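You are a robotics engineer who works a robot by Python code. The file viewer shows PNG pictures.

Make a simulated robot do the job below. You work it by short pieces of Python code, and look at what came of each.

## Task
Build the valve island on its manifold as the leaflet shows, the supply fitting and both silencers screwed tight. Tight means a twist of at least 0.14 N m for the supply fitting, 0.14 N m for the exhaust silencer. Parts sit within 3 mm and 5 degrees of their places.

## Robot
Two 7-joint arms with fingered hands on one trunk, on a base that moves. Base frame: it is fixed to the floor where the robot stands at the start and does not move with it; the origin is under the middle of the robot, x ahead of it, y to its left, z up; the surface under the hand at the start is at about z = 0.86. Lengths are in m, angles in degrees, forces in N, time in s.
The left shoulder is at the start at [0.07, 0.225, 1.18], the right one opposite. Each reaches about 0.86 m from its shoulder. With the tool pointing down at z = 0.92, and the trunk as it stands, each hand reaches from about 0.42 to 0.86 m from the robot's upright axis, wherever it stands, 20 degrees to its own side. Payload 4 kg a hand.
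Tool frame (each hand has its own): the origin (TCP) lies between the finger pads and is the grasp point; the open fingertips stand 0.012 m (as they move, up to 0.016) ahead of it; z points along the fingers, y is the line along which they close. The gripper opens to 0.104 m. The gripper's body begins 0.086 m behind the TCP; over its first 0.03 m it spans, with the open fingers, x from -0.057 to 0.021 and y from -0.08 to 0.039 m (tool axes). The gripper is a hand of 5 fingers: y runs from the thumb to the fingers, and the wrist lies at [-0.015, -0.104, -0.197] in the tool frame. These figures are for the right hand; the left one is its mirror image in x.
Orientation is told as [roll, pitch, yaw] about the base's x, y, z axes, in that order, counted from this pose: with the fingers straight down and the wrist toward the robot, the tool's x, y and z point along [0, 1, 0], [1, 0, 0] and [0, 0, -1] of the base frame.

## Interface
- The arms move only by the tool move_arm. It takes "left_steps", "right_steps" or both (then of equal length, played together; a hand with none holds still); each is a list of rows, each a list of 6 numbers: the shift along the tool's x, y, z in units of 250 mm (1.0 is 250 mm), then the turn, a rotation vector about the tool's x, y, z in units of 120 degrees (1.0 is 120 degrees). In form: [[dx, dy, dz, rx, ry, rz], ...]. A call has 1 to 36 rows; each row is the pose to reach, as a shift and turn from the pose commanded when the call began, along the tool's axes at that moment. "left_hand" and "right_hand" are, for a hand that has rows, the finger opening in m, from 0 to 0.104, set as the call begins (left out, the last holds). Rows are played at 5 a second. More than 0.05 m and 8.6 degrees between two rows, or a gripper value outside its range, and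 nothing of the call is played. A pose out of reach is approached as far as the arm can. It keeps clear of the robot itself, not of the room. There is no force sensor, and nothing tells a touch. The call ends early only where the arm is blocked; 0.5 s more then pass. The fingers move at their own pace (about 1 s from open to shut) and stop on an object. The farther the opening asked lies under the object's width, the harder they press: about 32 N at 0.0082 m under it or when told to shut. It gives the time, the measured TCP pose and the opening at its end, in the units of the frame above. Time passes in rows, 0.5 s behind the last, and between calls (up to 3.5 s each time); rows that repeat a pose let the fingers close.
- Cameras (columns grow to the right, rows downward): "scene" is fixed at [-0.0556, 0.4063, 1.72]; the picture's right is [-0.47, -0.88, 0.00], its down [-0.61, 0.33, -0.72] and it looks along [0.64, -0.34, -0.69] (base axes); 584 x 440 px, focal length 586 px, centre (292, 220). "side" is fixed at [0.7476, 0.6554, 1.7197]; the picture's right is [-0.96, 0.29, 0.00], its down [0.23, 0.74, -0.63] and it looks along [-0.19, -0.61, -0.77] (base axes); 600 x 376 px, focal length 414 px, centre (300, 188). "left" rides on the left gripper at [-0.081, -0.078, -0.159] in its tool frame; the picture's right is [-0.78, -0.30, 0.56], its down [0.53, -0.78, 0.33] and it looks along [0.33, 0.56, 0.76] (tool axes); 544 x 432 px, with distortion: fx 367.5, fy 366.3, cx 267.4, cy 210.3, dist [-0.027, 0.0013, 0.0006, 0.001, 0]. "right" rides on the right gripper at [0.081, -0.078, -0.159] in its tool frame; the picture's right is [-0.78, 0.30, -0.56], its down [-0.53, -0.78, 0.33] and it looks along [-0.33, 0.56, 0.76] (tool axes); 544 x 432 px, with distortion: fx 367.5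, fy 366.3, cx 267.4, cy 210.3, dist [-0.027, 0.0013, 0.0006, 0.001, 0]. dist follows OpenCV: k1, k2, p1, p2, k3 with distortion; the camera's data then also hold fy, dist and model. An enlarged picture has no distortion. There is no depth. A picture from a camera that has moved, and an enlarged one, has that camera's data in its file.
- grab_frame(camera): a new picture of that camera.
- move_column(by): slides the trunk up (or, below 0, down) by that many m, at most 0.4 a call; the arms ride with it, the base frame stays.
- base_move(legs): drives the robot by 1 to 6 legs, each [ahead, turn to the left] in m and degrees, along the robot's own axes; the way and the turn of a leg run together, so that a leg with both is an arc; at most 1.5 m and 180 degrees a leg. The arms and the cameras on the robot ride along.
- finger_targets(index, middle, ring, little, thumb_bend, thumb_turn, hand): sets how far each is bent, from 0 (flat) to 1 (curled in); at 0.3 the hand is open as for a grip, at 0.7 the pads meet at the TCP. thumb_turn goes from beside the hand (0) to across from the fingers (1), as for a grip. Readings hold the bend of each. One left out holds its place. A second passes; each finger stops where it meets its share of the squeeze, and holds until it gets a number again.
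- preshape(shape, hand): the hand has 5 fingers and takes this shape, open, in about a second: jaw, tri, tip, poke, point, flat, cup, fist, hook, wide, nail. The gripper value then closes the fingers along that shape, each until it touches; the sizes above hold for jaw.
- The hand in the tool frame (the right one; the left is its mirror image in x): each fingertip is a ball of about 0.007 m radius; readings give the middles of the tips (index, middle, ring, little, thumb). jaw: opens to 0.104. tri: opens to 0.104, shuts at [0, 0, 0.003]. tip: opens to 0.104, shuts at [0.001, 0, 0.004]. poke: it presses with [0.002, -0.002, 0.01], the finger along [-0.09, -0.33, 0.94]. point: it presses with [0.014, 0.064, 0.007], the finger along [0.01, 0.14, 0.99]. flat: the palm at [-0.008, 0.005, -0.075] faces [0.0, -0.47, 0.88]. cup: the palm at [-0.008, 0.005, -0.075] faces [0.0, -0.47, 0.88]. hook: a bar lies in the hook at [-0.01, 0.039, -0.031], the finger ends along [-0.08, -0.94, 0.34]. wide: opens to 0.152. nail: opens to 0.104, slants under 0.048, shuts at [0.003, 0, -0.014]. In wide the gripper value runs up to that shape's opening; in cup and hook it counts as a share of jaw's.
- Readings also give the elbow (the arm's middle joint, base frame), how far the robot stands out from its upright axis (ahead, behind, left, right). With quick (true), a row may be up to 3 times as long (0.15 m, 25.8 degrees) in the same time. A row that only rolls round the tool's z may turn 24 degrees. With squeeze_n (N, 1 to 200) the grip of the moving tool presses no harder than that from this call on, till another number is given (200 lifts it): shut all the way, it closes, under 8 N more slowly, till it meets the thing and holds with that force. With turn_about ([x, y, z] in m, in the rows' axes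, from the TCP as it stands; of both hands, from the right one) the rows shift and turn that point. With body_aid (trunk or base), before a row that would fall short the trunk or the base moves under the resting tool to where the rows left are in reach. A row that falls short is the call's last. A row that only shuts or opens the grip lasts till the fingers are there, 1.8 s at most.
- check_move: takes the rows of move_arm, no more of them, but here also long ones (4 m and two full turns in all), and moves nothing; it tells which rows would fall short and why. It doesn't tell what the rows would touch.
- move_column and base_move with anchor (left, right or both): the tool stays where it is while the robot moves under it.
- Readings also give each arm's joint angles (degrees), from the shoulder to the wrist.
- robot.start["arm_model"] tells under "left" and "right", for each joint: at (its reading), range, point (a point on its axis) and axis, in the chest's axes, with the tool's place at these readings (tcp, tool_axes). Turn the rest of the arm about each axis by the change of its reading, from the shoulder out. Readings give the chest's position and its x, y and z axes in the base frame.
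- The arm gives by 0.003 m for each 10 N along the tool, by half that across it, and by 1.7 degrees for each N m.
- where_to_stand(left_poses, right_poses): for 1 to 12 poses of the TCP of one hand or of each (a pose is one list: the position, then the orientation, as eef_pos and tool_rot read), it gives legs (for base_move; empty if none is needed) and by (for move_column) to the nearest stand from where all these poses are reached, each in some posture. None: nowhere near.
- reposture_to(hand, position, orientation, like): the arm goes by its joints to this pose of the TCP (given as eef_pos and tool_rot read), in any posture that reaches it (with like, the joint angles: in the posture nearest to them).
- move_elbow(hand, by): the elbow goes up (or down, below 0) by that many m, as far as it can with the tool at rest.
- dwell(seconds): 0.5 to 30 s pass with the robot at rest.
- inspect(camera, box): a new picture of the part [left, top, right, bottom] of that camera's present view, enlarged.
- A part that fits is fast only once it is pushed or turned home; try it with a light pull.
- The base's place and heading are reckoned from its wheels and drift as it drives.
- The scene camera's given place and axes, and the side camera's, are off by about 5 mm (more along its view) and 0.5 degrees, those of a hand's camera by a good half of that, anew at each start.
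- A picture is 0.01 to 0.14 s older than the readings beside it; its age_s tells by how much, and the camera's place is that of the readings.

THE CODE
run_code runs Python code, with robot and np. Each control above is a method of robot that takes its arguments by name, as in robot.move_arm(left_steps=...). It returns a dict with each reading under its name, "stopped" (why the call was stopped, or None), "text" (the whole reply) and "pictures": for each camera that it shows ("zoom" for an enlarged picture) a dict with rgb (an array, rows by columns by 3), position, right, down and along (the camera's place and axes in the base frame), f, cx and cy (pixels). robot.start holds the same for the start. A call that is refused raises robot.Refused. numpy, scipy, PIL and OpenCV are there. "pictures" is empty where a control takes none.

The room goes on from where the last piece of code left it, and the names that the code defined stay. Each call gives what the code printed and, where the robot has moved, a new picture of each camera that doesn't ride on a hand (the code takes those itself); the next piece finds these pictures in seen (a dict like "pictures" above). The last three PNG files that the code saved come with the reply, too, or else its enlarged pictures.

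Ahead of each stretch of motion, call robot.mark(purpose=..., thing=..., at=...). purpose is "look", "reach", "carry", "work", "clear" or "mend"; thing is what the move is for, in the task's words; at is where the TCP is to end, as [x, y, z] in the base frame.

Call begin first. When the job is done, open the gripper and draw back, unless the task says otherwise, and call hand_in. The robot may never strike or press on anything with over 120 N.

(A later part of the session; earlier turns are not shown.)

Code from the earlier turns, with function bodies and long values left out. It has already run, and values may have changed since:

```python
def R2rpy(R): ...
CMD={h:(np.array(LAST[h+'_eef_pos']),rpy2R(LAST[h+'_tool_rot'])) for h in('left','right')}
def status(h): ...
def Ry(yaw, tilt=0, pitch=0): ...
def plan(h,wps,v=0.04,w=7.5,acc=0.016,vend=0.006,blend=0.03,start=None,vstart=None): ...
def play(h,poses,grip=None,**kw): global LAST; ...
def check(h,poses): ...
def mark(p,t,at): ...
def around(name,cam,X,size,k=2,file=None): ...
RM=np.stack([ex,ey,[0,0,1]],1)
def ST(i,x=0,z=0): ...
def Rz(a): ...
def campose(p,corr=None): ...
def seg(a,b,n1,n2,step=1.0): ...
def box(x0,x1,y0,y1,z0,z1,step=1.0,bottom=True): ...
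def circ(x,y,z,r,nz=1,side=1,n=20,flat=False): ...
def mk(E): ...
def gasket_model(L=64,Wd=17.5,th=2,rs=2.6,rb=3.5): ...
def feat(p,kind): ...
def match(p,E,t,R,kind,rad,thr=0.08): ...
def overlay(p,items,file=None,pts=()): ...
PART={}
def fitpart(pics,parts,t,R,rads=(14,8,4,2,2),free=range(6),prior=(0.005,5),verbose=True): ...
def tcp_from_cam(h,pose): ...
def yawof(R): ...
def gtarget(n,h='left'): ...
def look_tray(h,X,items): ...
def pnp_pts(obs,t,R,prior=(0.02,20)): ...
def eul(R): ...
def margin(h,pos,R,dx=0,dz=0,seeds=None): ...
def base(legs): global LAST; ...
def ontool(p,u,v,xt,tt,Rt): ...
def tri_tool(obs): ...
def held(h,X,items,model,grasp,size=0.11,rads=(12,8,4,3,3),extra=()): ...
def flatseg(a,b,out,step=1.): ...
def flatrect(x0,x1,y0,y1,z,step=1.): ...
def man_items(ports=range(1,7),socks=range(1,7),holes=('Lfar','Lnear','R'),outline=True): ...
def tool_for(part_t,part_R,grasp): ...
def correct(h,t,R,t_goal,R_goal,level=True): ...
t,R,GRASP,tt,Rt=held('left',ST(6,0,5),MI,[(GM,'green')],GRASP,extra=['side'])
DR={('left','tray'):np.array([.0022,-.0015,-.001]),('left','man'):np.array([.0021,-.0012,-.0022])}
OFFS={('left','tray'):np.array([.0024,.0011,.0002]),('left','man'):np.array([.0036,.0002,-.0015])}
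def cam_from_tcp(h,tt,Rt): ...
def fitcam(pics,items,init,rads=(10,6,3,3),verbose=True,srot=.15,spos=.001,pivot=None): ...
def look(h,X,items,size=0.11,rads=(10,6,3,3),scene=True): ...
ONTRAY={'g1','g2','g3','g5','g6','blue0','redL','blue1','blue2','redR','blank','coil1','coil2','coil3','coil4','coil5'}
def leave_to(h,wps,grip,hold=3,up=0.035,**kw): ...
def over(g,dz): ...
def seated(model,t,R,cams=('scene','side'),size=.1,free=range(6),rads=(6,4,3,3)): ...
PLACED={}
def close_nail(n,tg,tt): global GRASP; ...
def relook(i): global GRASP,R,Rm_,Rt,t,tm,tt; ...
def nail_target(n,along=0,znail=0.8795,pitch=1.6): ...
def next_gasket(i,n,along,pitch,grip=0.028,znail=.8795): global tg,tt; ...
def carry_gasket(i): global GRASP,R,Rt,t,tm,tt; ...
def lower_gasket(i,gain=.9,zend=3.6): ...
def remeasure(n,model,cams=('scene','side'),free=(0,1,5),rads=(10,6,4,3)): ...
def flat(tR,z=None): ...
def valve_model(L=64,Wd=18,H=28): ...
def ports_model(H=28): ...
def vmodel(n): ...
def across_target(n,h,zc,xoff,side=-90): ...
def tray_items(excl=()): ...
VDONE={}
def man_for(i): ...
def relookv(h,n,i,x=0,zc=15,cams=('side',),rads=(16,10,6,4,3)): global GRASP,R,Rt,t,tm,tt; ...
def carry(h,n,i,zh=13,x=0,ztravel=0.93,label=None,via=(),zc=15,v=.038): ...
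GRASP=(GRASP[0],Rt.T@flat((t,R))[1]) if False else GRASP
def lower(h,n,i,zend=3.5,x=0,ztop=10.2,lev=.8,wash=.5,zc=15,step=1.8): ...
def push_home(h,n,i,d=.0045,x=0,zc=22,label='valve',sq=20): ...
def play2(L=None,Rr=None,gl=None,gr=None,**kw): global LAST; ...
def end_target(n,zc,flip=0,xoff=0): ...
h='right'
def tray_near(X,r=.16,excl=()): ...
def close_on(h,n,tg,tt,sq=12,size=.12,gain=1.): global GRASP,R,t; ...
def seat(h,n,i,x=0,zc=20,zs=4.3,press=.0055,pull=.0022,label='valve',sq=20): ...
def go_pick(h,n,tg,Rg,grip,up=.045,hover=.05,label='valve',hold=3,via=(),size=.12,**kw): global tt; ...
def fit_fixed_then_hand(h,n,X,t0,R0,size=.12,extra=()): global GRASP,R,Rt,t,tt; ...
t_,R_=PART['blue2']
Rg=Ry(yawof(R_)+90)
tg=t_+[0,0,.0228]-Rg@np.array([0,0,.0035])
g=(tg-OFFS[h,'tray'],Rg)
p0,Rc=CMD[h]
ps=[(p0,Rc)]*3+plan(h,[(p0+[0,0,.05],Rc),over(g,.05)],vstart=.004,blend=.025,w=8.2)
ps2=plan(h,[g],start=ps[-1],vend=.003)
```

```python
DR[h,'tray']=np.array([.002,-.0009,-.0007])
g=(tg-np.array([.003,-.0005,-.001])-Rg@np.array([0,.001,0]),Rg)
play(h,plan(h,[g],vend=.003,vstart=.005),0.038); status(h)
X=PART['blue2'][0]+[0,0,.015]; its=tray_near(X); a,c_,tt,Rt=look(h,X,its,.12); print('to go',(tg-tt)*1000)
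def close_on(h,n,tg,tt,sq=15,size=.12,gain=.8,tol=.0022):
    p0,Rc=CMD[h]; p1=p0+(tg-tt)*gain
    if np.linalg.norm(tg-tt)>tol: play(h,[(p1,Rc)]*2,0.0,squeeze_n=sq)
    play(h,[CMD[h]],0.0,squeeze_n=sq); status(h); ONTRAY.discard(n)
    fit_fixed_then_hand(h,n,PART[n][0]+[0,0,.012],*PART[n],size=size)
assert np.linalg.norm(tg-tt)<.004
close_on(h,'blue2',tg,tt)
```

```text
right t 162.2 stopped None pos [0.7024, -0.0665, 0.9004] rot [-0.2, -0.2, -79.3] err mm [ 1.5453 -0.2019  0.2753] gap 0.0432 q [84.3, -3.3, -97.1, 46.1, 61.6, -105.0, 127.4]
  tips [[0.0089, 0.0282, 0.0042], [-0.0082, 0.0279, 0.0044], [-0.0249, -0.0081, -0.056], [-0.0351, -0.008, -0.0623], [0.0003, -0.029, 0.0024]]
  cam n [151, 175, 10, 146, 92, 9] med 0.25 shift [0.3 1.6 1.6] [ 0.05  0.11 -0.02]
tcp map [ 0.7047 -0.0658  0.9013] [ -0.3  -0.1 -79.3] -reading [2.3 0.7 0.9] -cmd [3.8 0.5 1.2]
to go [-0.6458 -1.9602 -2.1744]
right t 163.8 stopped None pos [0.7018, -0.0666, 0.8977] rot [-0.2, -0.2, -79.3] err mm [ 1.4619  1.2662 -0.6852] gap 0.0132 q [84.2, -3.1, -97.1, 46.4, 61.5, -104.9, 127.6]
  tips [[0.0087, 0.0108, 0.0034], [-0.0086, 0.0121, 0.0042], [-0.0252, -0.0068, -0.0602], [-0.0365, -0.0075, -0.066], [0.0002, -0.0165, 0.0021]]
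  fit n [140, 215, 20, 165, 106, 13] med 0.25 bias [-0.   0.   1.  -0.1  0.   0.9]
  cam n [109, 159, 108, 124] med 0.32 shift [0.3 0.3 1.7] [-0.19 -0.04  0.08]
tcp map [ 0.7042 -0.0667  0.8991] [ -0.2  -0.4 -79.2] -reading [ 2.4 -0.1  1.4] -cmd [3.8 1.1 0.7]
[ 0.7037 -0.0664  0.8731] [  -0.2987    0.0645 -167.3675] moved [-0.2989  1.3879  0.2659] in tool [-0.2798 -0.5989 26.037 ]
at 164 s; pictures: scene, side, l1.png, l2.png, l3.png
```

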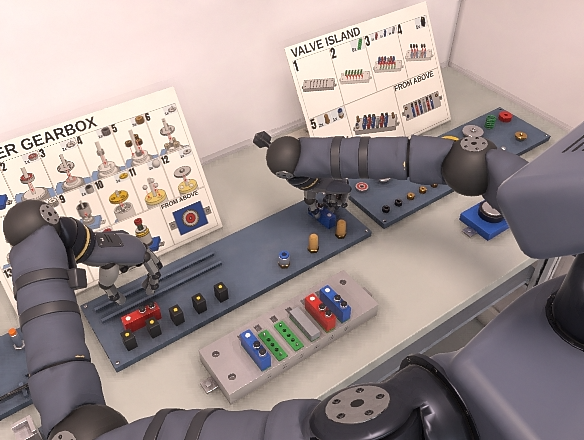

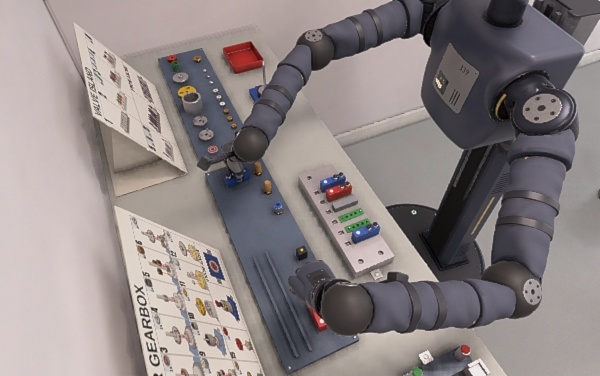

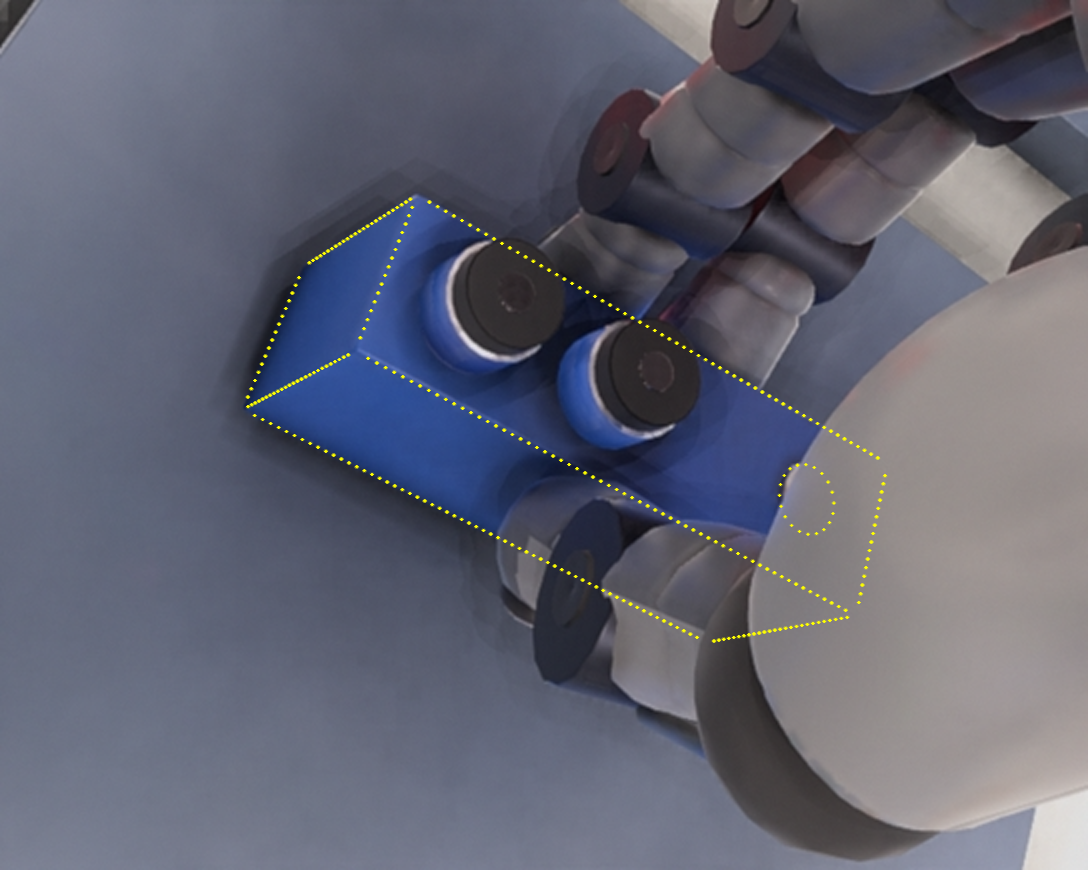

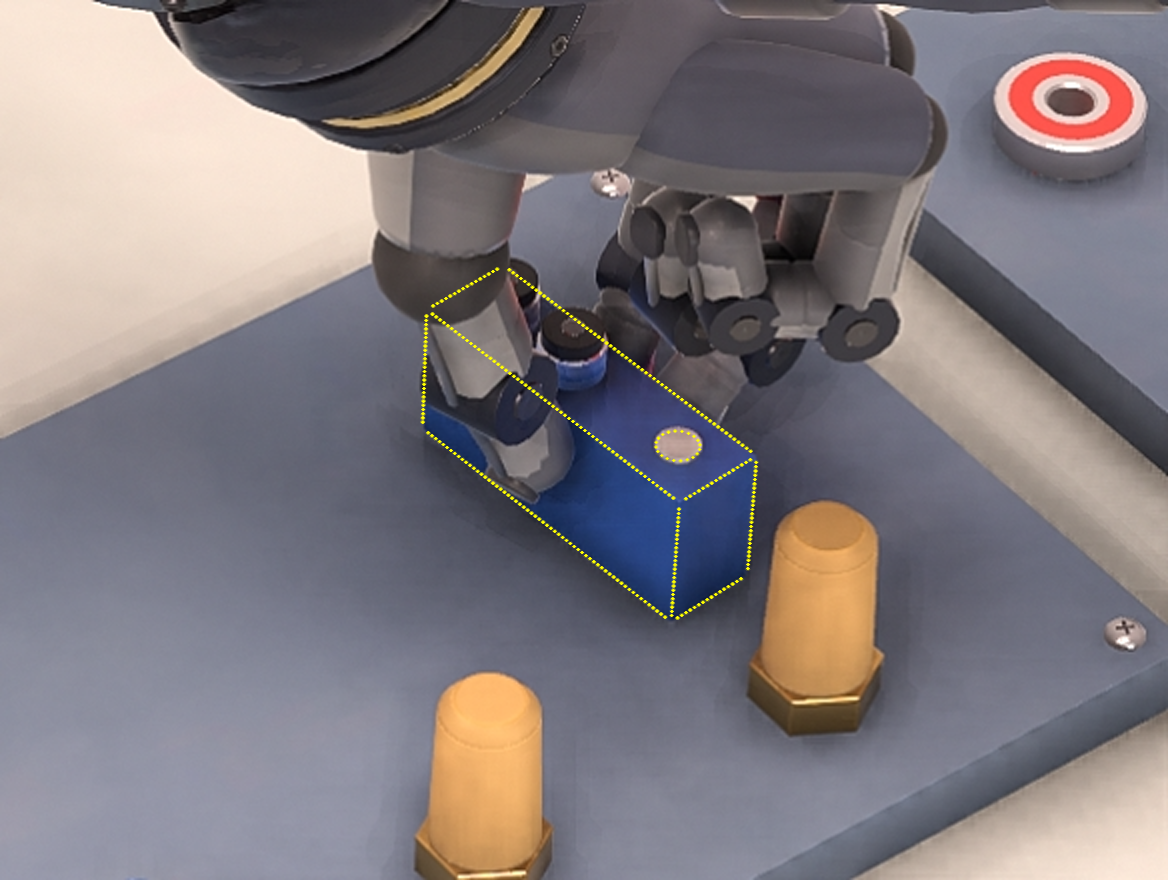

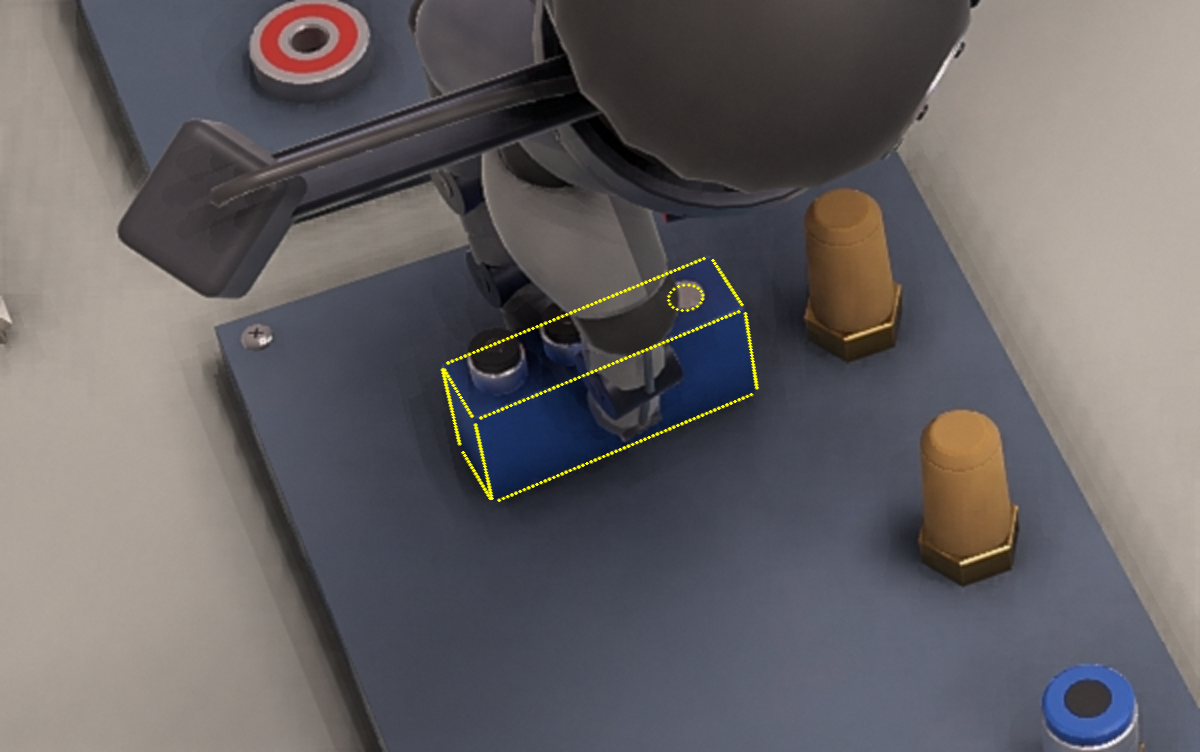

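```python
tg3,Rg3=tool_for(ST(3,0,13),RM,GRASP); p0,Rc=CMD[h]; print(R2rpy(Rg3))
mid=((p0+tg3)/2); mid[2]=0.948+.026
carry('right','blue2',3,ztravel=.945,label='blue valve',zc=20,zh=12.5,via=[(mid,Ry(8))],v=.038)
```

```text
[-0.2517 -0.6938 95.5792]
right t 170.3 stopped None pos [0.4634, 0.1382, 0.9285] rot [0.0, -0.6, 95.8] err mm [ 0.3948  0.5883 -1.9152] gap 0.0124 q [85.5, 11.9, -94.9, 99.1, 91.4, -47.9, -11.0]
  tips [[0.0087, 0.0108, 0.0034], [-0.0086, 0.0121, 0.0042], [-0.0245, -0.0051, -0.0654], [-0.0369, -0.0064, -0.0697], [0.0002, -0.0165, 0.0021]]
  cam n [13, 35, 101, 177, 8, 29, 22, 55, 110, 225, 35, 49, 147, 212, 13, 30, 38, 78, 92, 173] med 0.48 shift [-0.8 -1.5  0.2] [-0.24 -0.09 -0.07]
tcp map [0.4628 0.1362 0.9281] [-0.1 -0.4 95.7] -reading [-0.6 -2.  -0.4] -cmd [-0.2 -1.4 -2.3]
  fit n [109, 196, 6, 122, 213, 9, 67, 168, 0] med 0.36 bias [-1.5 -0.  -0.1 -1.   0.   0.9 -0.8  0.   0. ]
part [0.4623 0.1348 0.9029] [-1.1281  0.86    6.2019] in tool [ 0.6114 -1.5614 25.1741] change [ 0.8912 -0.9625 -0.8629] [0.8089 0.642  1.377 ]
loc [-1.4042 -2.3708 12.9089] [-1.1281  0.86   -1.2311]
  fit n [121, 215, 9, 67, 169, 0] med 0.3 bias [-0.9 -0.   1.2 -0.9  0.   0. ]
fixed cams only [-1.2339 -2.4073 12.9102] [-1.2649  0.5114 -0.9727]
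at 170 s; pictures: scene, side, l1.png, l2.png, l3.png
```

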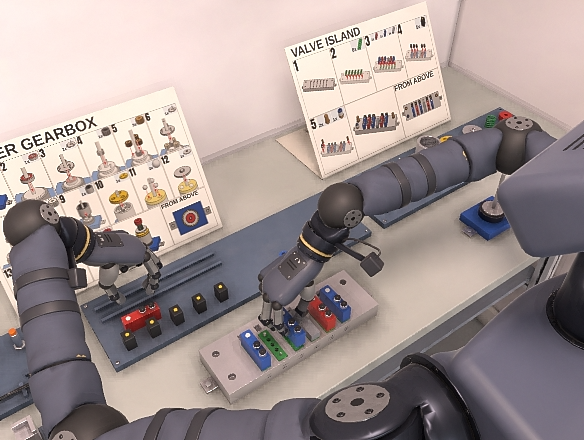

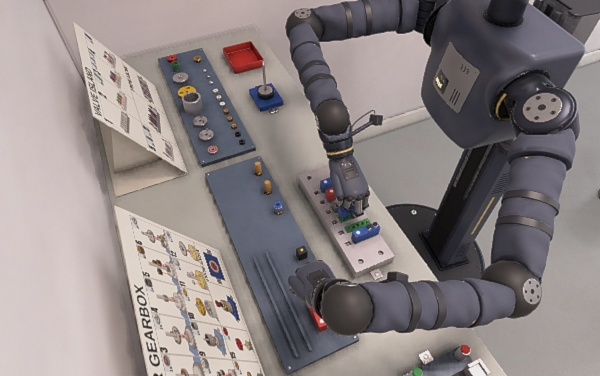

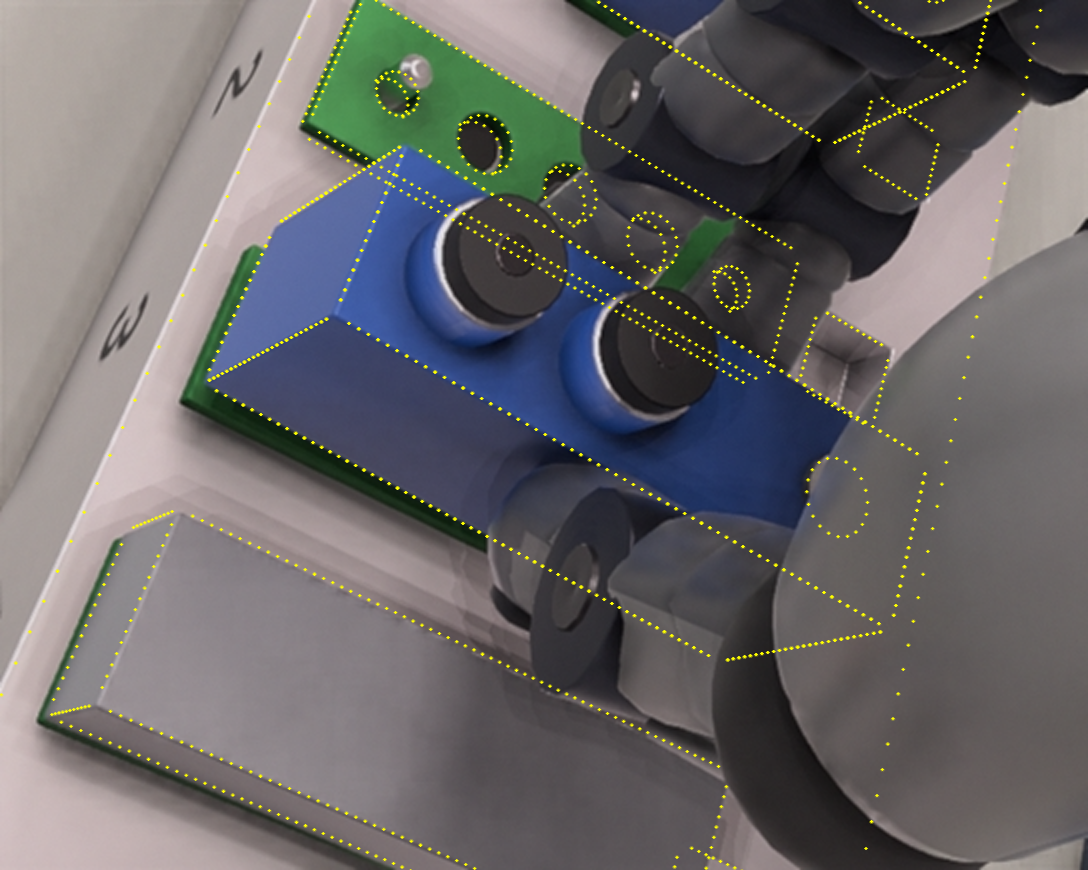

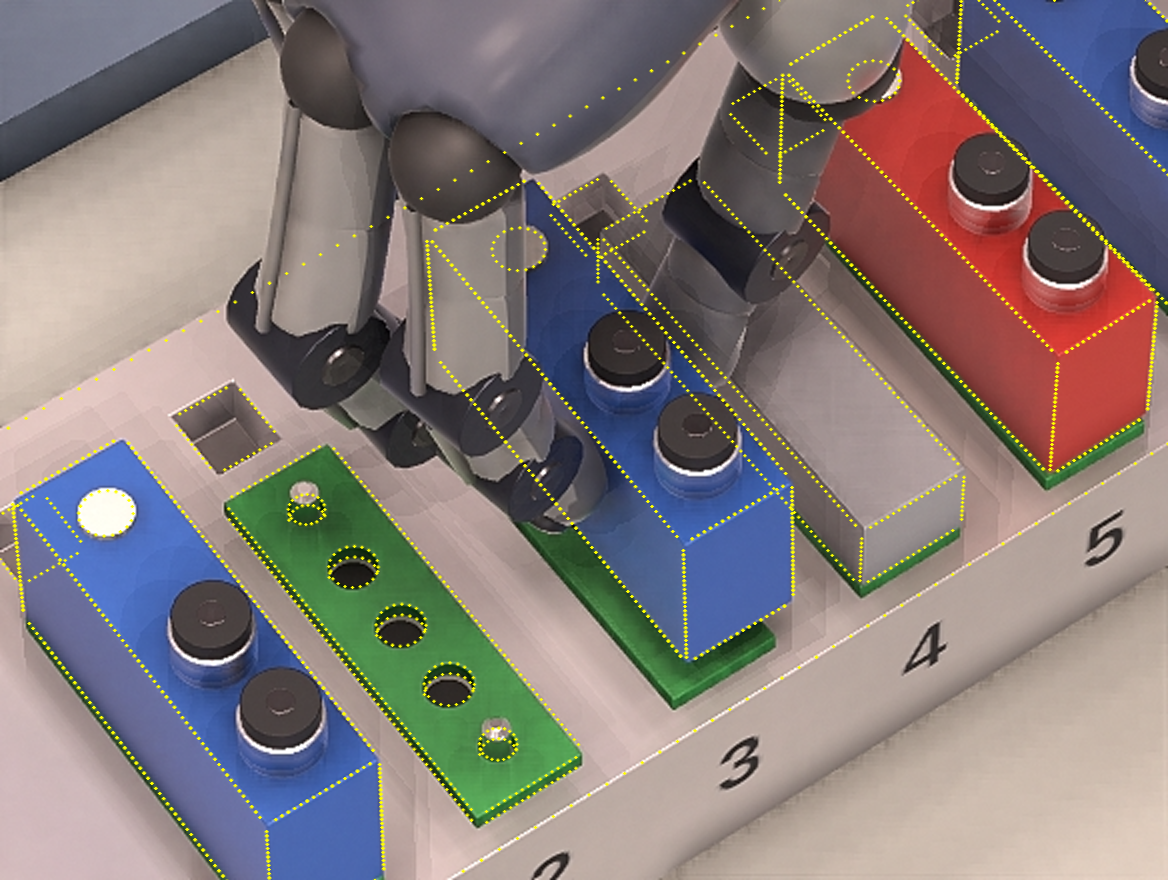

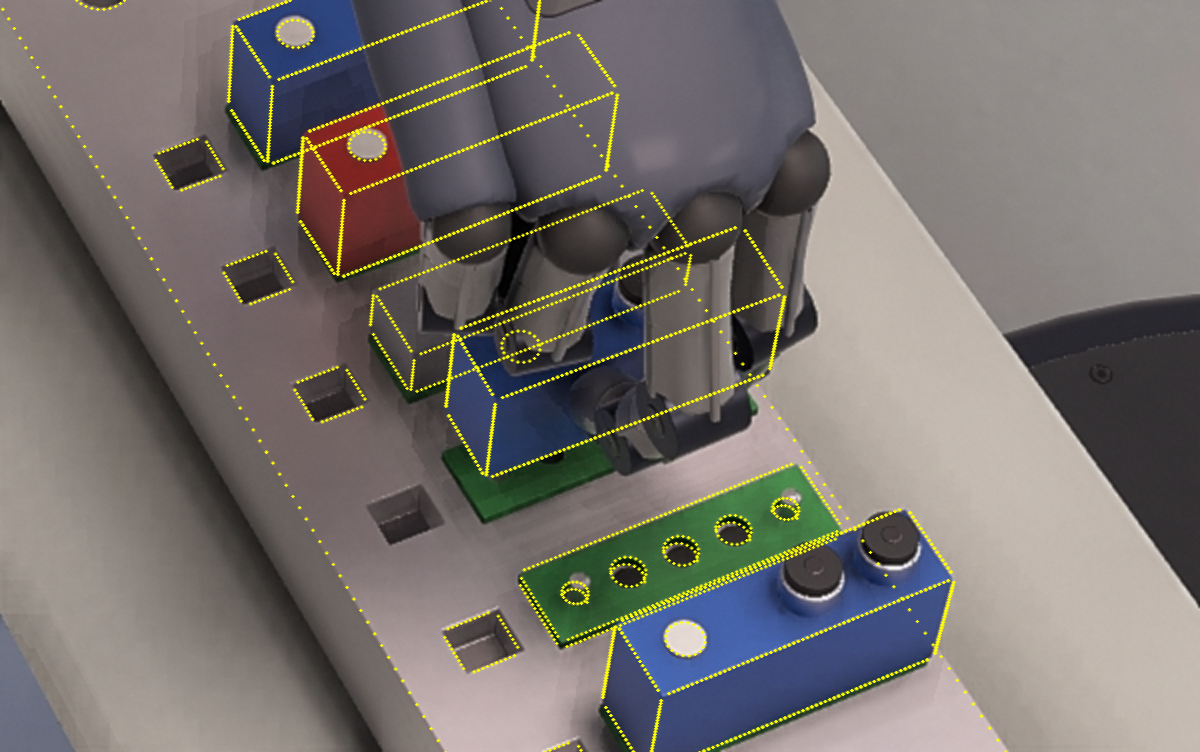

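```python
lower('right','blue2',3,zend=6.2,wash=.5,zc=20,ztop=10.5)
```

```text
right t 171.6 stopped None pos [0.4627, 0.1405, 0.9231] rot [-0.7, -1.7, 97.1] err mm [-0.7911  1.1726 -0.6305] gap 0.0133 q [84.5, 12.2, -94.7, 99.0, 91.3, -47.0, -13.3]
  tips [[0.0087, 0.0108, 0.0034], [-0.0083, 0.0118, 0.0035], [-0.0245, -0.0051, -0.0654], [-0.0369, -0.0064, -0.0697], [0.0002, -0.0165, 0.0021]]
  cam n [23, 31, 95, 175, 18, 24, 48, 106, 202, 33, 41, 140, 202, 11, 30, 43, 72, 89, 167] med 0.47 shift [ 1.1 -2.1  1.8] [-0.17 -0.25 -0.08]
tcp map [0.4637 0.1375 0.9244] [-0.9 -1.5 97. ] -reading [ 1.  -3.   1.3] -cmd [ 0.2 -1.8  0.6]
  fit n [109, 206, 6, 110, 231, 3, 72, 159, 0] med 0.37 bias [-1.5  0.  -0.1 -1.1 -0.   1.6 -1.   0.   0. ]
part [0.4635 0.1368 0.8997] [0.8224 0.9911 9.6651] in tool [ 0.7599 -1.325  24.6221] change [ 0.1484  0.2364 -0.552 ] [-0.8142  1.0753 -2.1255]
loc [-0.0153 -0.5042  9.6934] [0.8224 0.9911 2.2322]
  fit n [109, 228, 3, 72, 160, 0] med 0.29 bias [-1.  -0.   1.7 -1.1  0.   0. ]
fixed cams only [ 0.0976 -0.6073  9.6086] [0.5874 0.7644 2.388 ]
at 172 s; pictures: scene, side, l1.png, l2.png, l3.png
```

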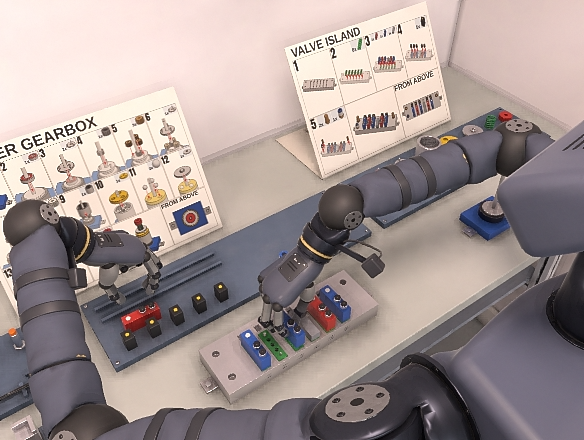

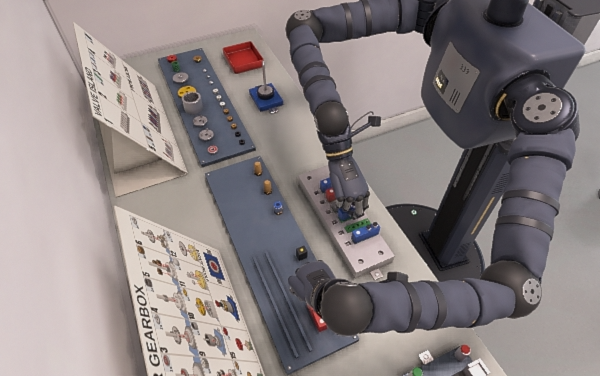

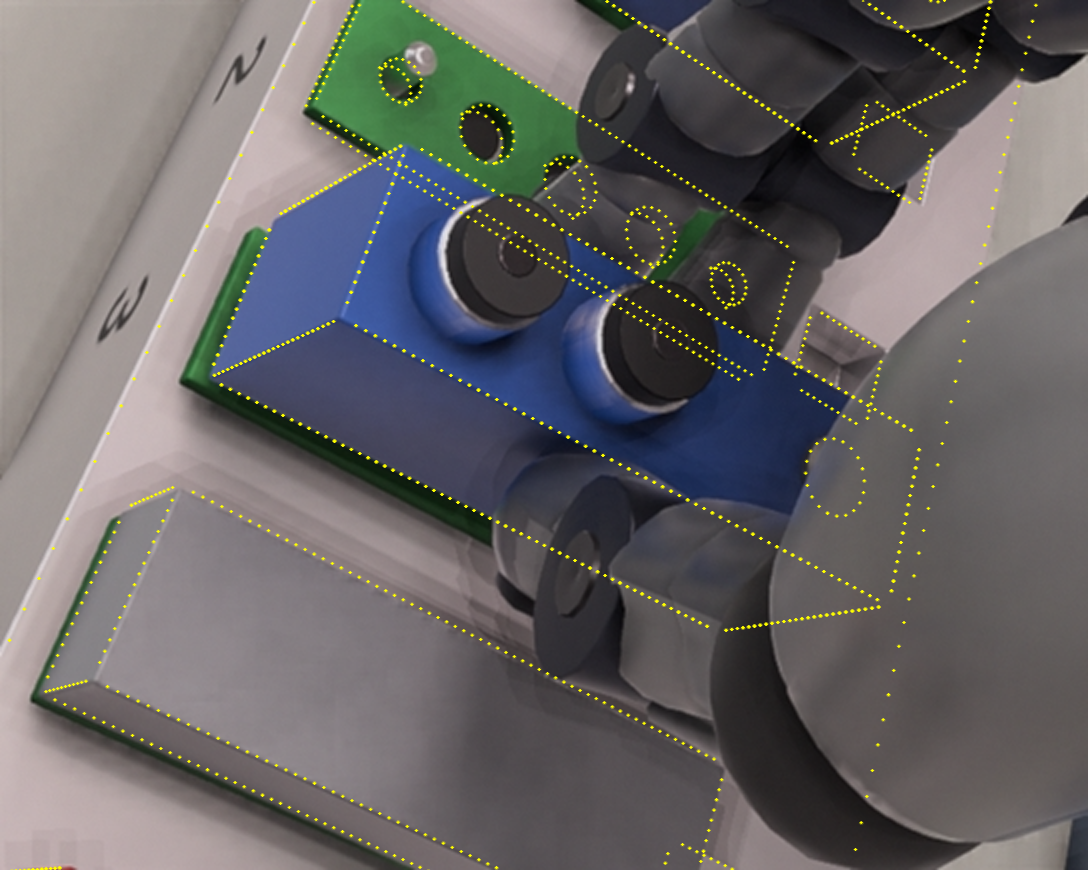

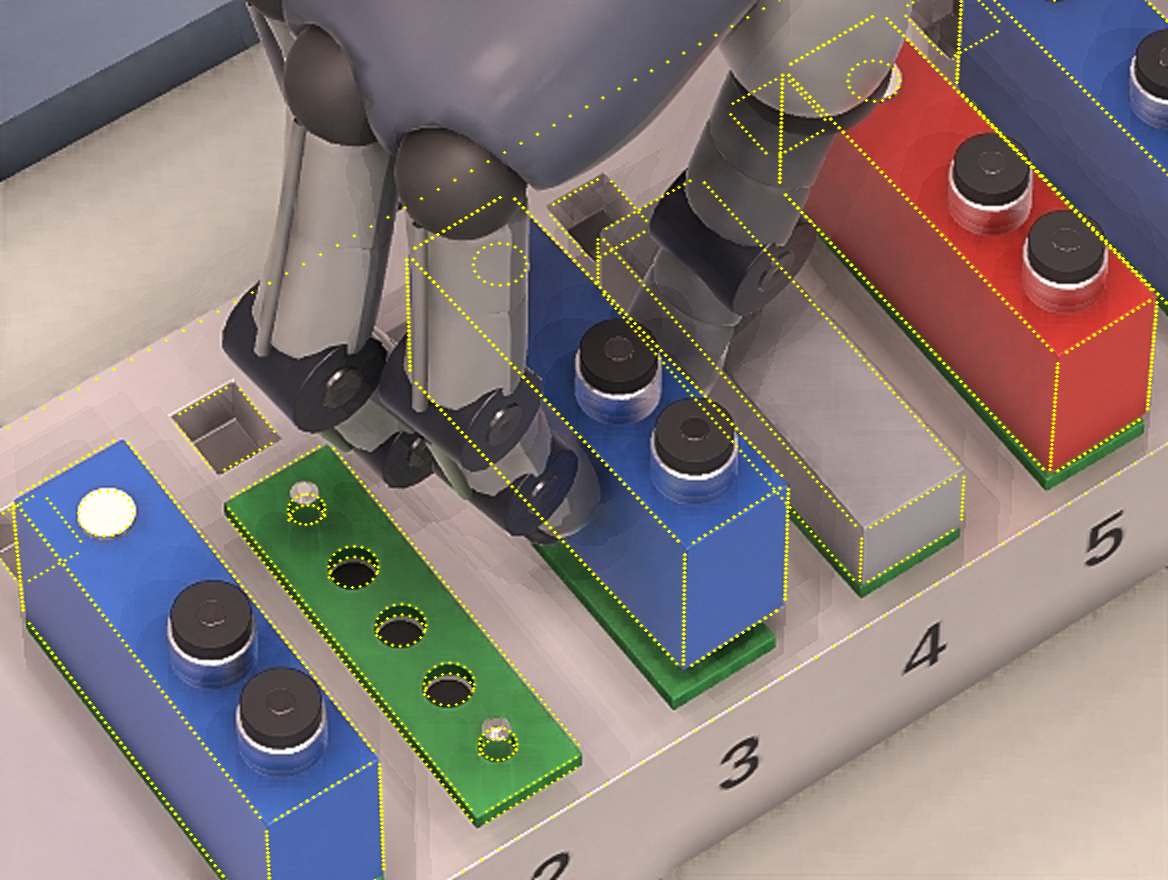

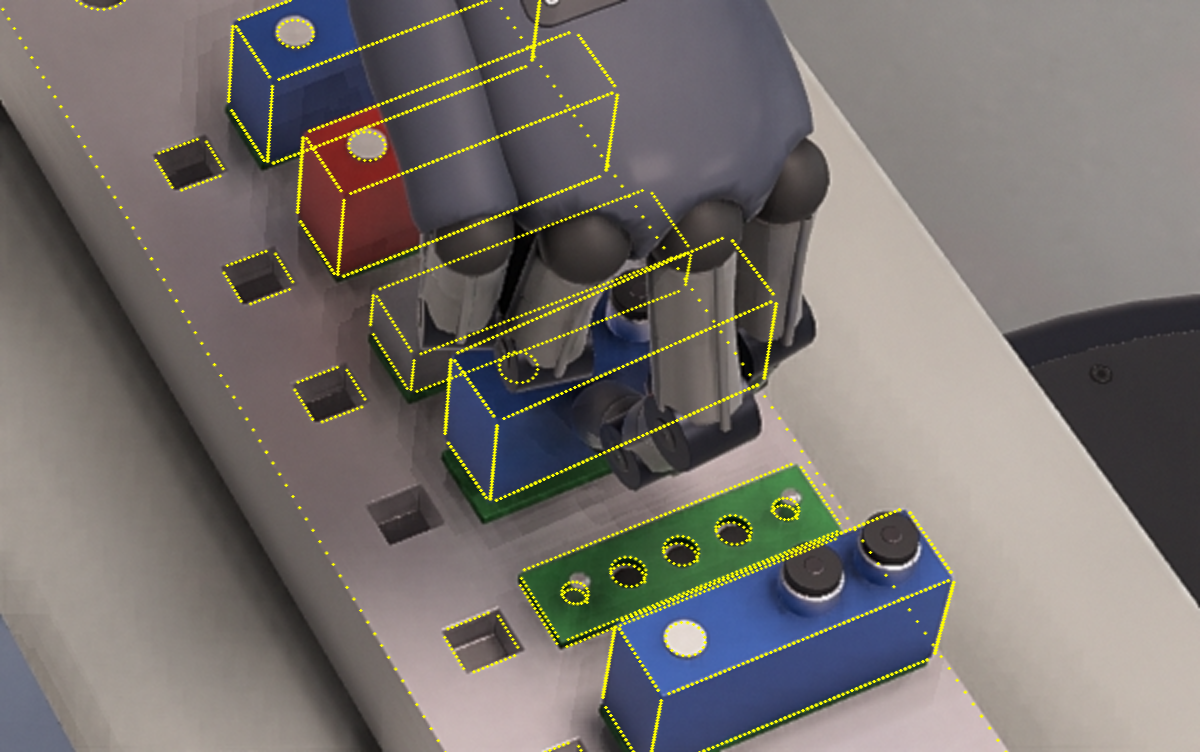

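```python
p0,Rc=CMD[h]; d=RM@np.array([0,.0006,0]); R1=Rz(-1.8)@Rc
mark('mend','blue valve',p0+d)
play(h,[(p0+[0,0,.002],Rc),(p0+d*.6+[0,0,.003],Rz(-1.2)@Rc),(p0+d+[0,0,.0022],R1),(p0+d+[0,0,.0008],R1),(p0+d+[0,0,-.0005],R1)]); status(h); relookv(h,'blue2',3,0,20)
```

```text
right t 173.5 stopped None pos [0.4631, 0.1399, 0.9223] rot [-0.5, -1.6, 95.4] err mm [-0.3135 -0.0223 -0.9305] gap 0.0134 q [84.5, 12.2, -95.1, 99.4, 89.7, -46.5, -10.4]
  tips [[0.0087, 0.0108, 0.0034], [-0.0085, 0.0124, 0.0023], [-0.0245, -0.0051, -0.0654], [-0.0369, -0.0064, -0.0697], [0.0002, -0.0165, 0.0021]]
  cam n [13, 34, 99, 182, 10, 18, 20, 46, 106, 230, 33, 38, 133, 188, 9, 30, 46, 78, 91, 170] med 0.47 shift [ 0.1 -0.4 -0.2] [-0.15 -0.24 -0.05]
tcp map [0.4634 0.138  0.9221] [-0.7 -1.4 95.4] -reading [ 0.3 -1.9 -0.2] -cmd [ 0.  -1.9 -1.1]
  fit n [110, 198, 6, 117, 235, 7, 72, 162, 0] med 0.36 bias [-1.4 -0.   0.1 -1.1 -0.   0.7 -1.   0.   0. ]
part [0.4635 0.1374 0.8973] [ 1.1437 -0.3957  6.3612] in tool [ 0.2881 -1.1816 24.781 ] change [-0.4718  0.1434  0.1588] [-0.4191 -1.6206  1.6035]
loc [0.1001 0.1251 7.2828] [ 1.1437 -0.3957 -1.0717]
  fit n [117, 233, 7, 72, 164, 0] med 0.24 bias [-1.   0.   1.3 -1.1  0.   0. ]
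fixed cams only [0.3313 0.0905 7.3712] [ 0.8521 -0.8432 -0.7421]
at 174 s; pictures: scene, side, l1.png, l2.png, l3.png
```

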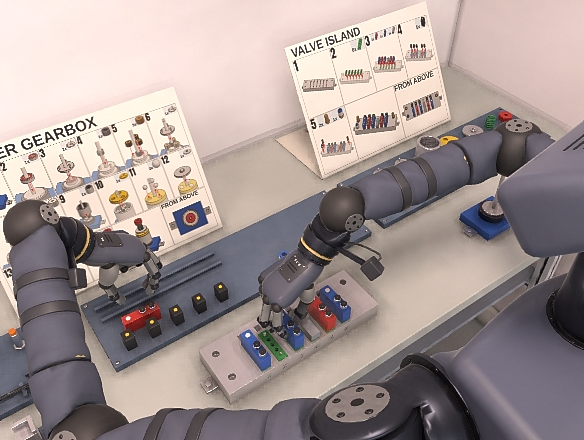

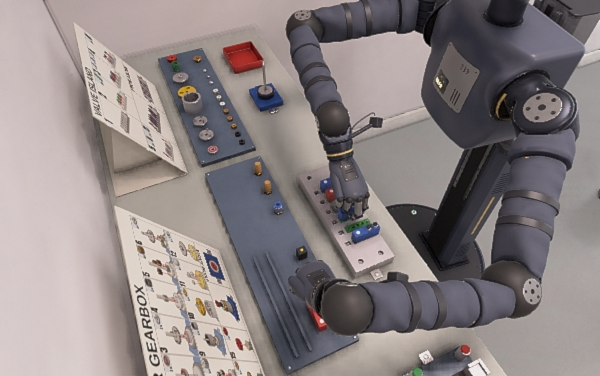

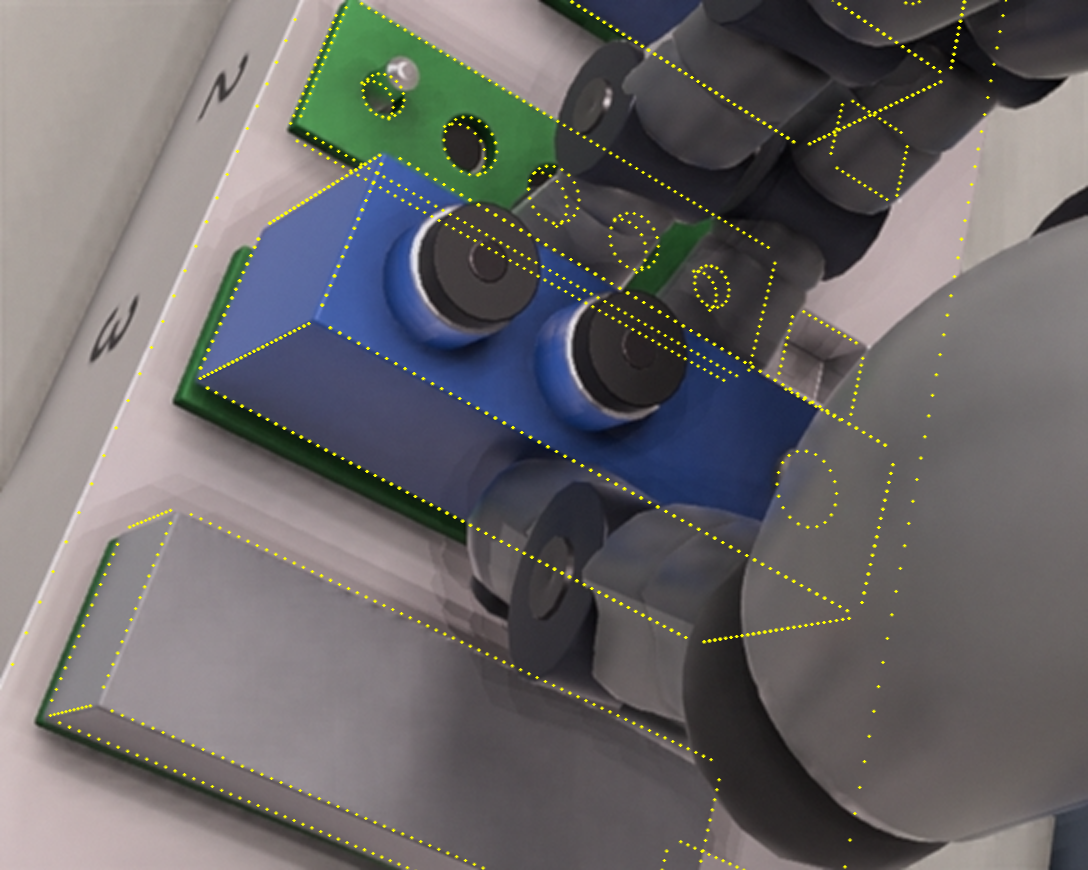

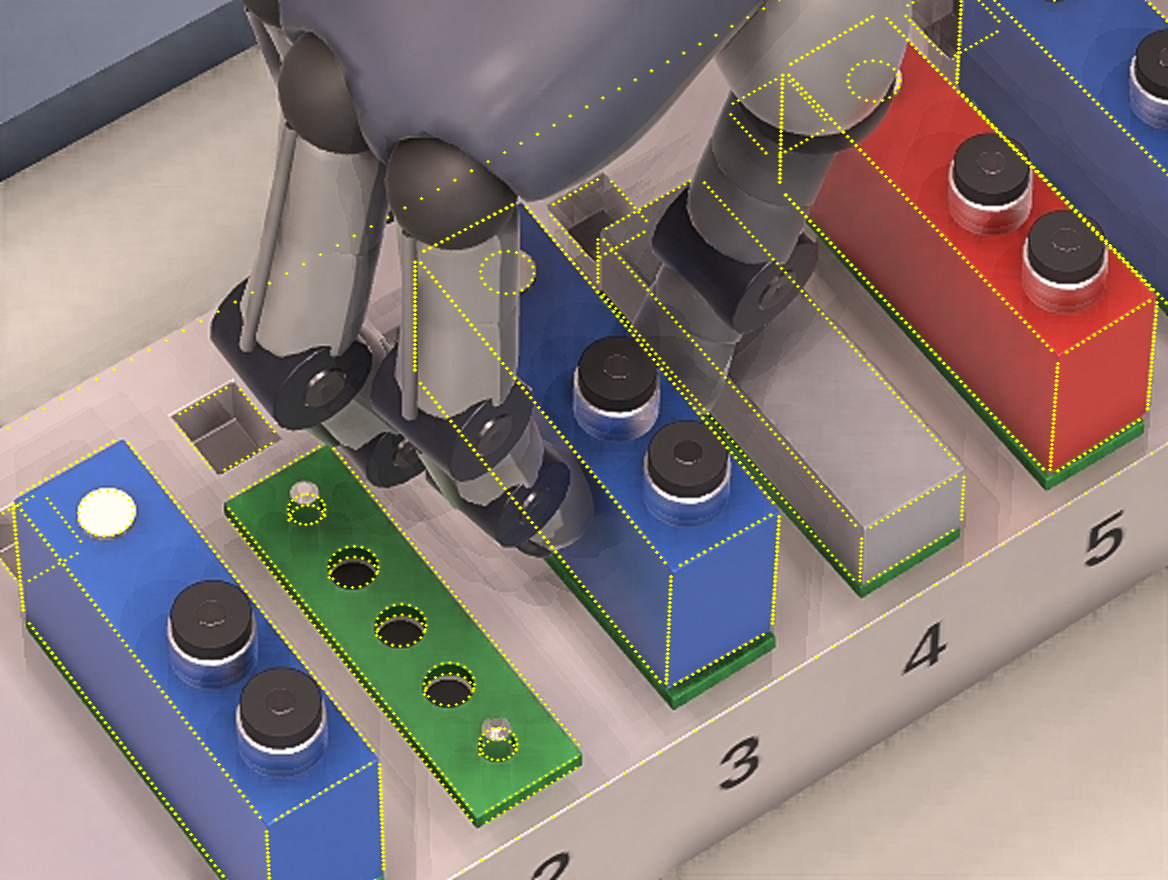

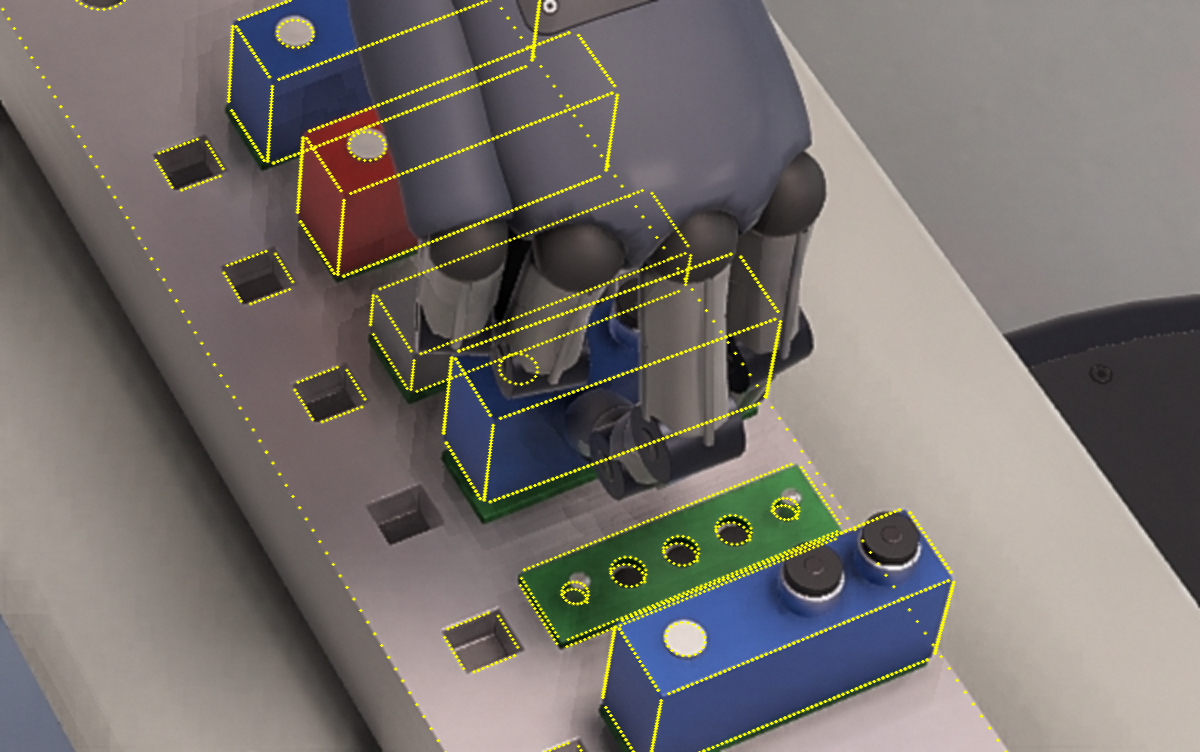

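```python
seat(h,'blue2',3,label='blue valve',zs=4.1,pull=.0025,press=.005)
```

```text
pressed, err [-1.0135  1.4777  4.8828]
right t 175.3 stopped None pos [0.4635, 0.1401, 0.9208] rot [-0.5, -1.6, 95.4] err mm [ 0.0865  0.1777 -0.8172] gap 0.011 q [84.2, 12.3, -95.1, 99.4, 89.3, -46.5, -10.4]
  tips [[0.0076, 0.0118, 0.0034], [-0.0082, 0.0115, 0.0041], [-0.0245, -0.0051, -0.0654], [-0.0369, -0.0064, -0.0697], [-0.0002, -0.0152, 0.0027]]
  cam n [31, 33, 105, 167, 14, 24, 27, 45, 106, 222, 32, 29, 133, 188, 9, 30, 46, 83, 92, 178] med 0.43 shift [-0.2 -0.6 -1.2] [-0.23 -0.25 -0.1 ]
tcp map [0.4636 0.1378 0.9195] [-0.7 -1.3 95.3] -reading [ 0.1 -2.3 -1.3] -cmd [ 0.2 -2.1 -2.1]
  fit n [109, 195, 6, 120, 234, 7, 79, 176, 0] med 0.41 bias [-1.4  0.   0.  -1.1 -0.   0.8 -1.1  0.   0. ]
part [0.4631 0.1375 0.8942] [-0.0001  0.527   6.3524] in tool [ 0.8185 -0.9359 25.2741] change [0.5305 0.2457 0.4931] [ 1.0774  0.9061 -0.028 ]
loc [-0.2831  0.2002  4.2037] [-0.0001  0.527  -1.0805]
  fit n [119, 232, 7, 78, 173, 0] med 0.32 bias [-0.9  0.   1.3 -1.2  0.   0. ]
fixed cams only [-0.0594  0.1238  4.3238] [-0.3602  0.0652 -0.766 ]
at 175 s; pictures: scene, side, l1.png, l2.png, l3.png
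```

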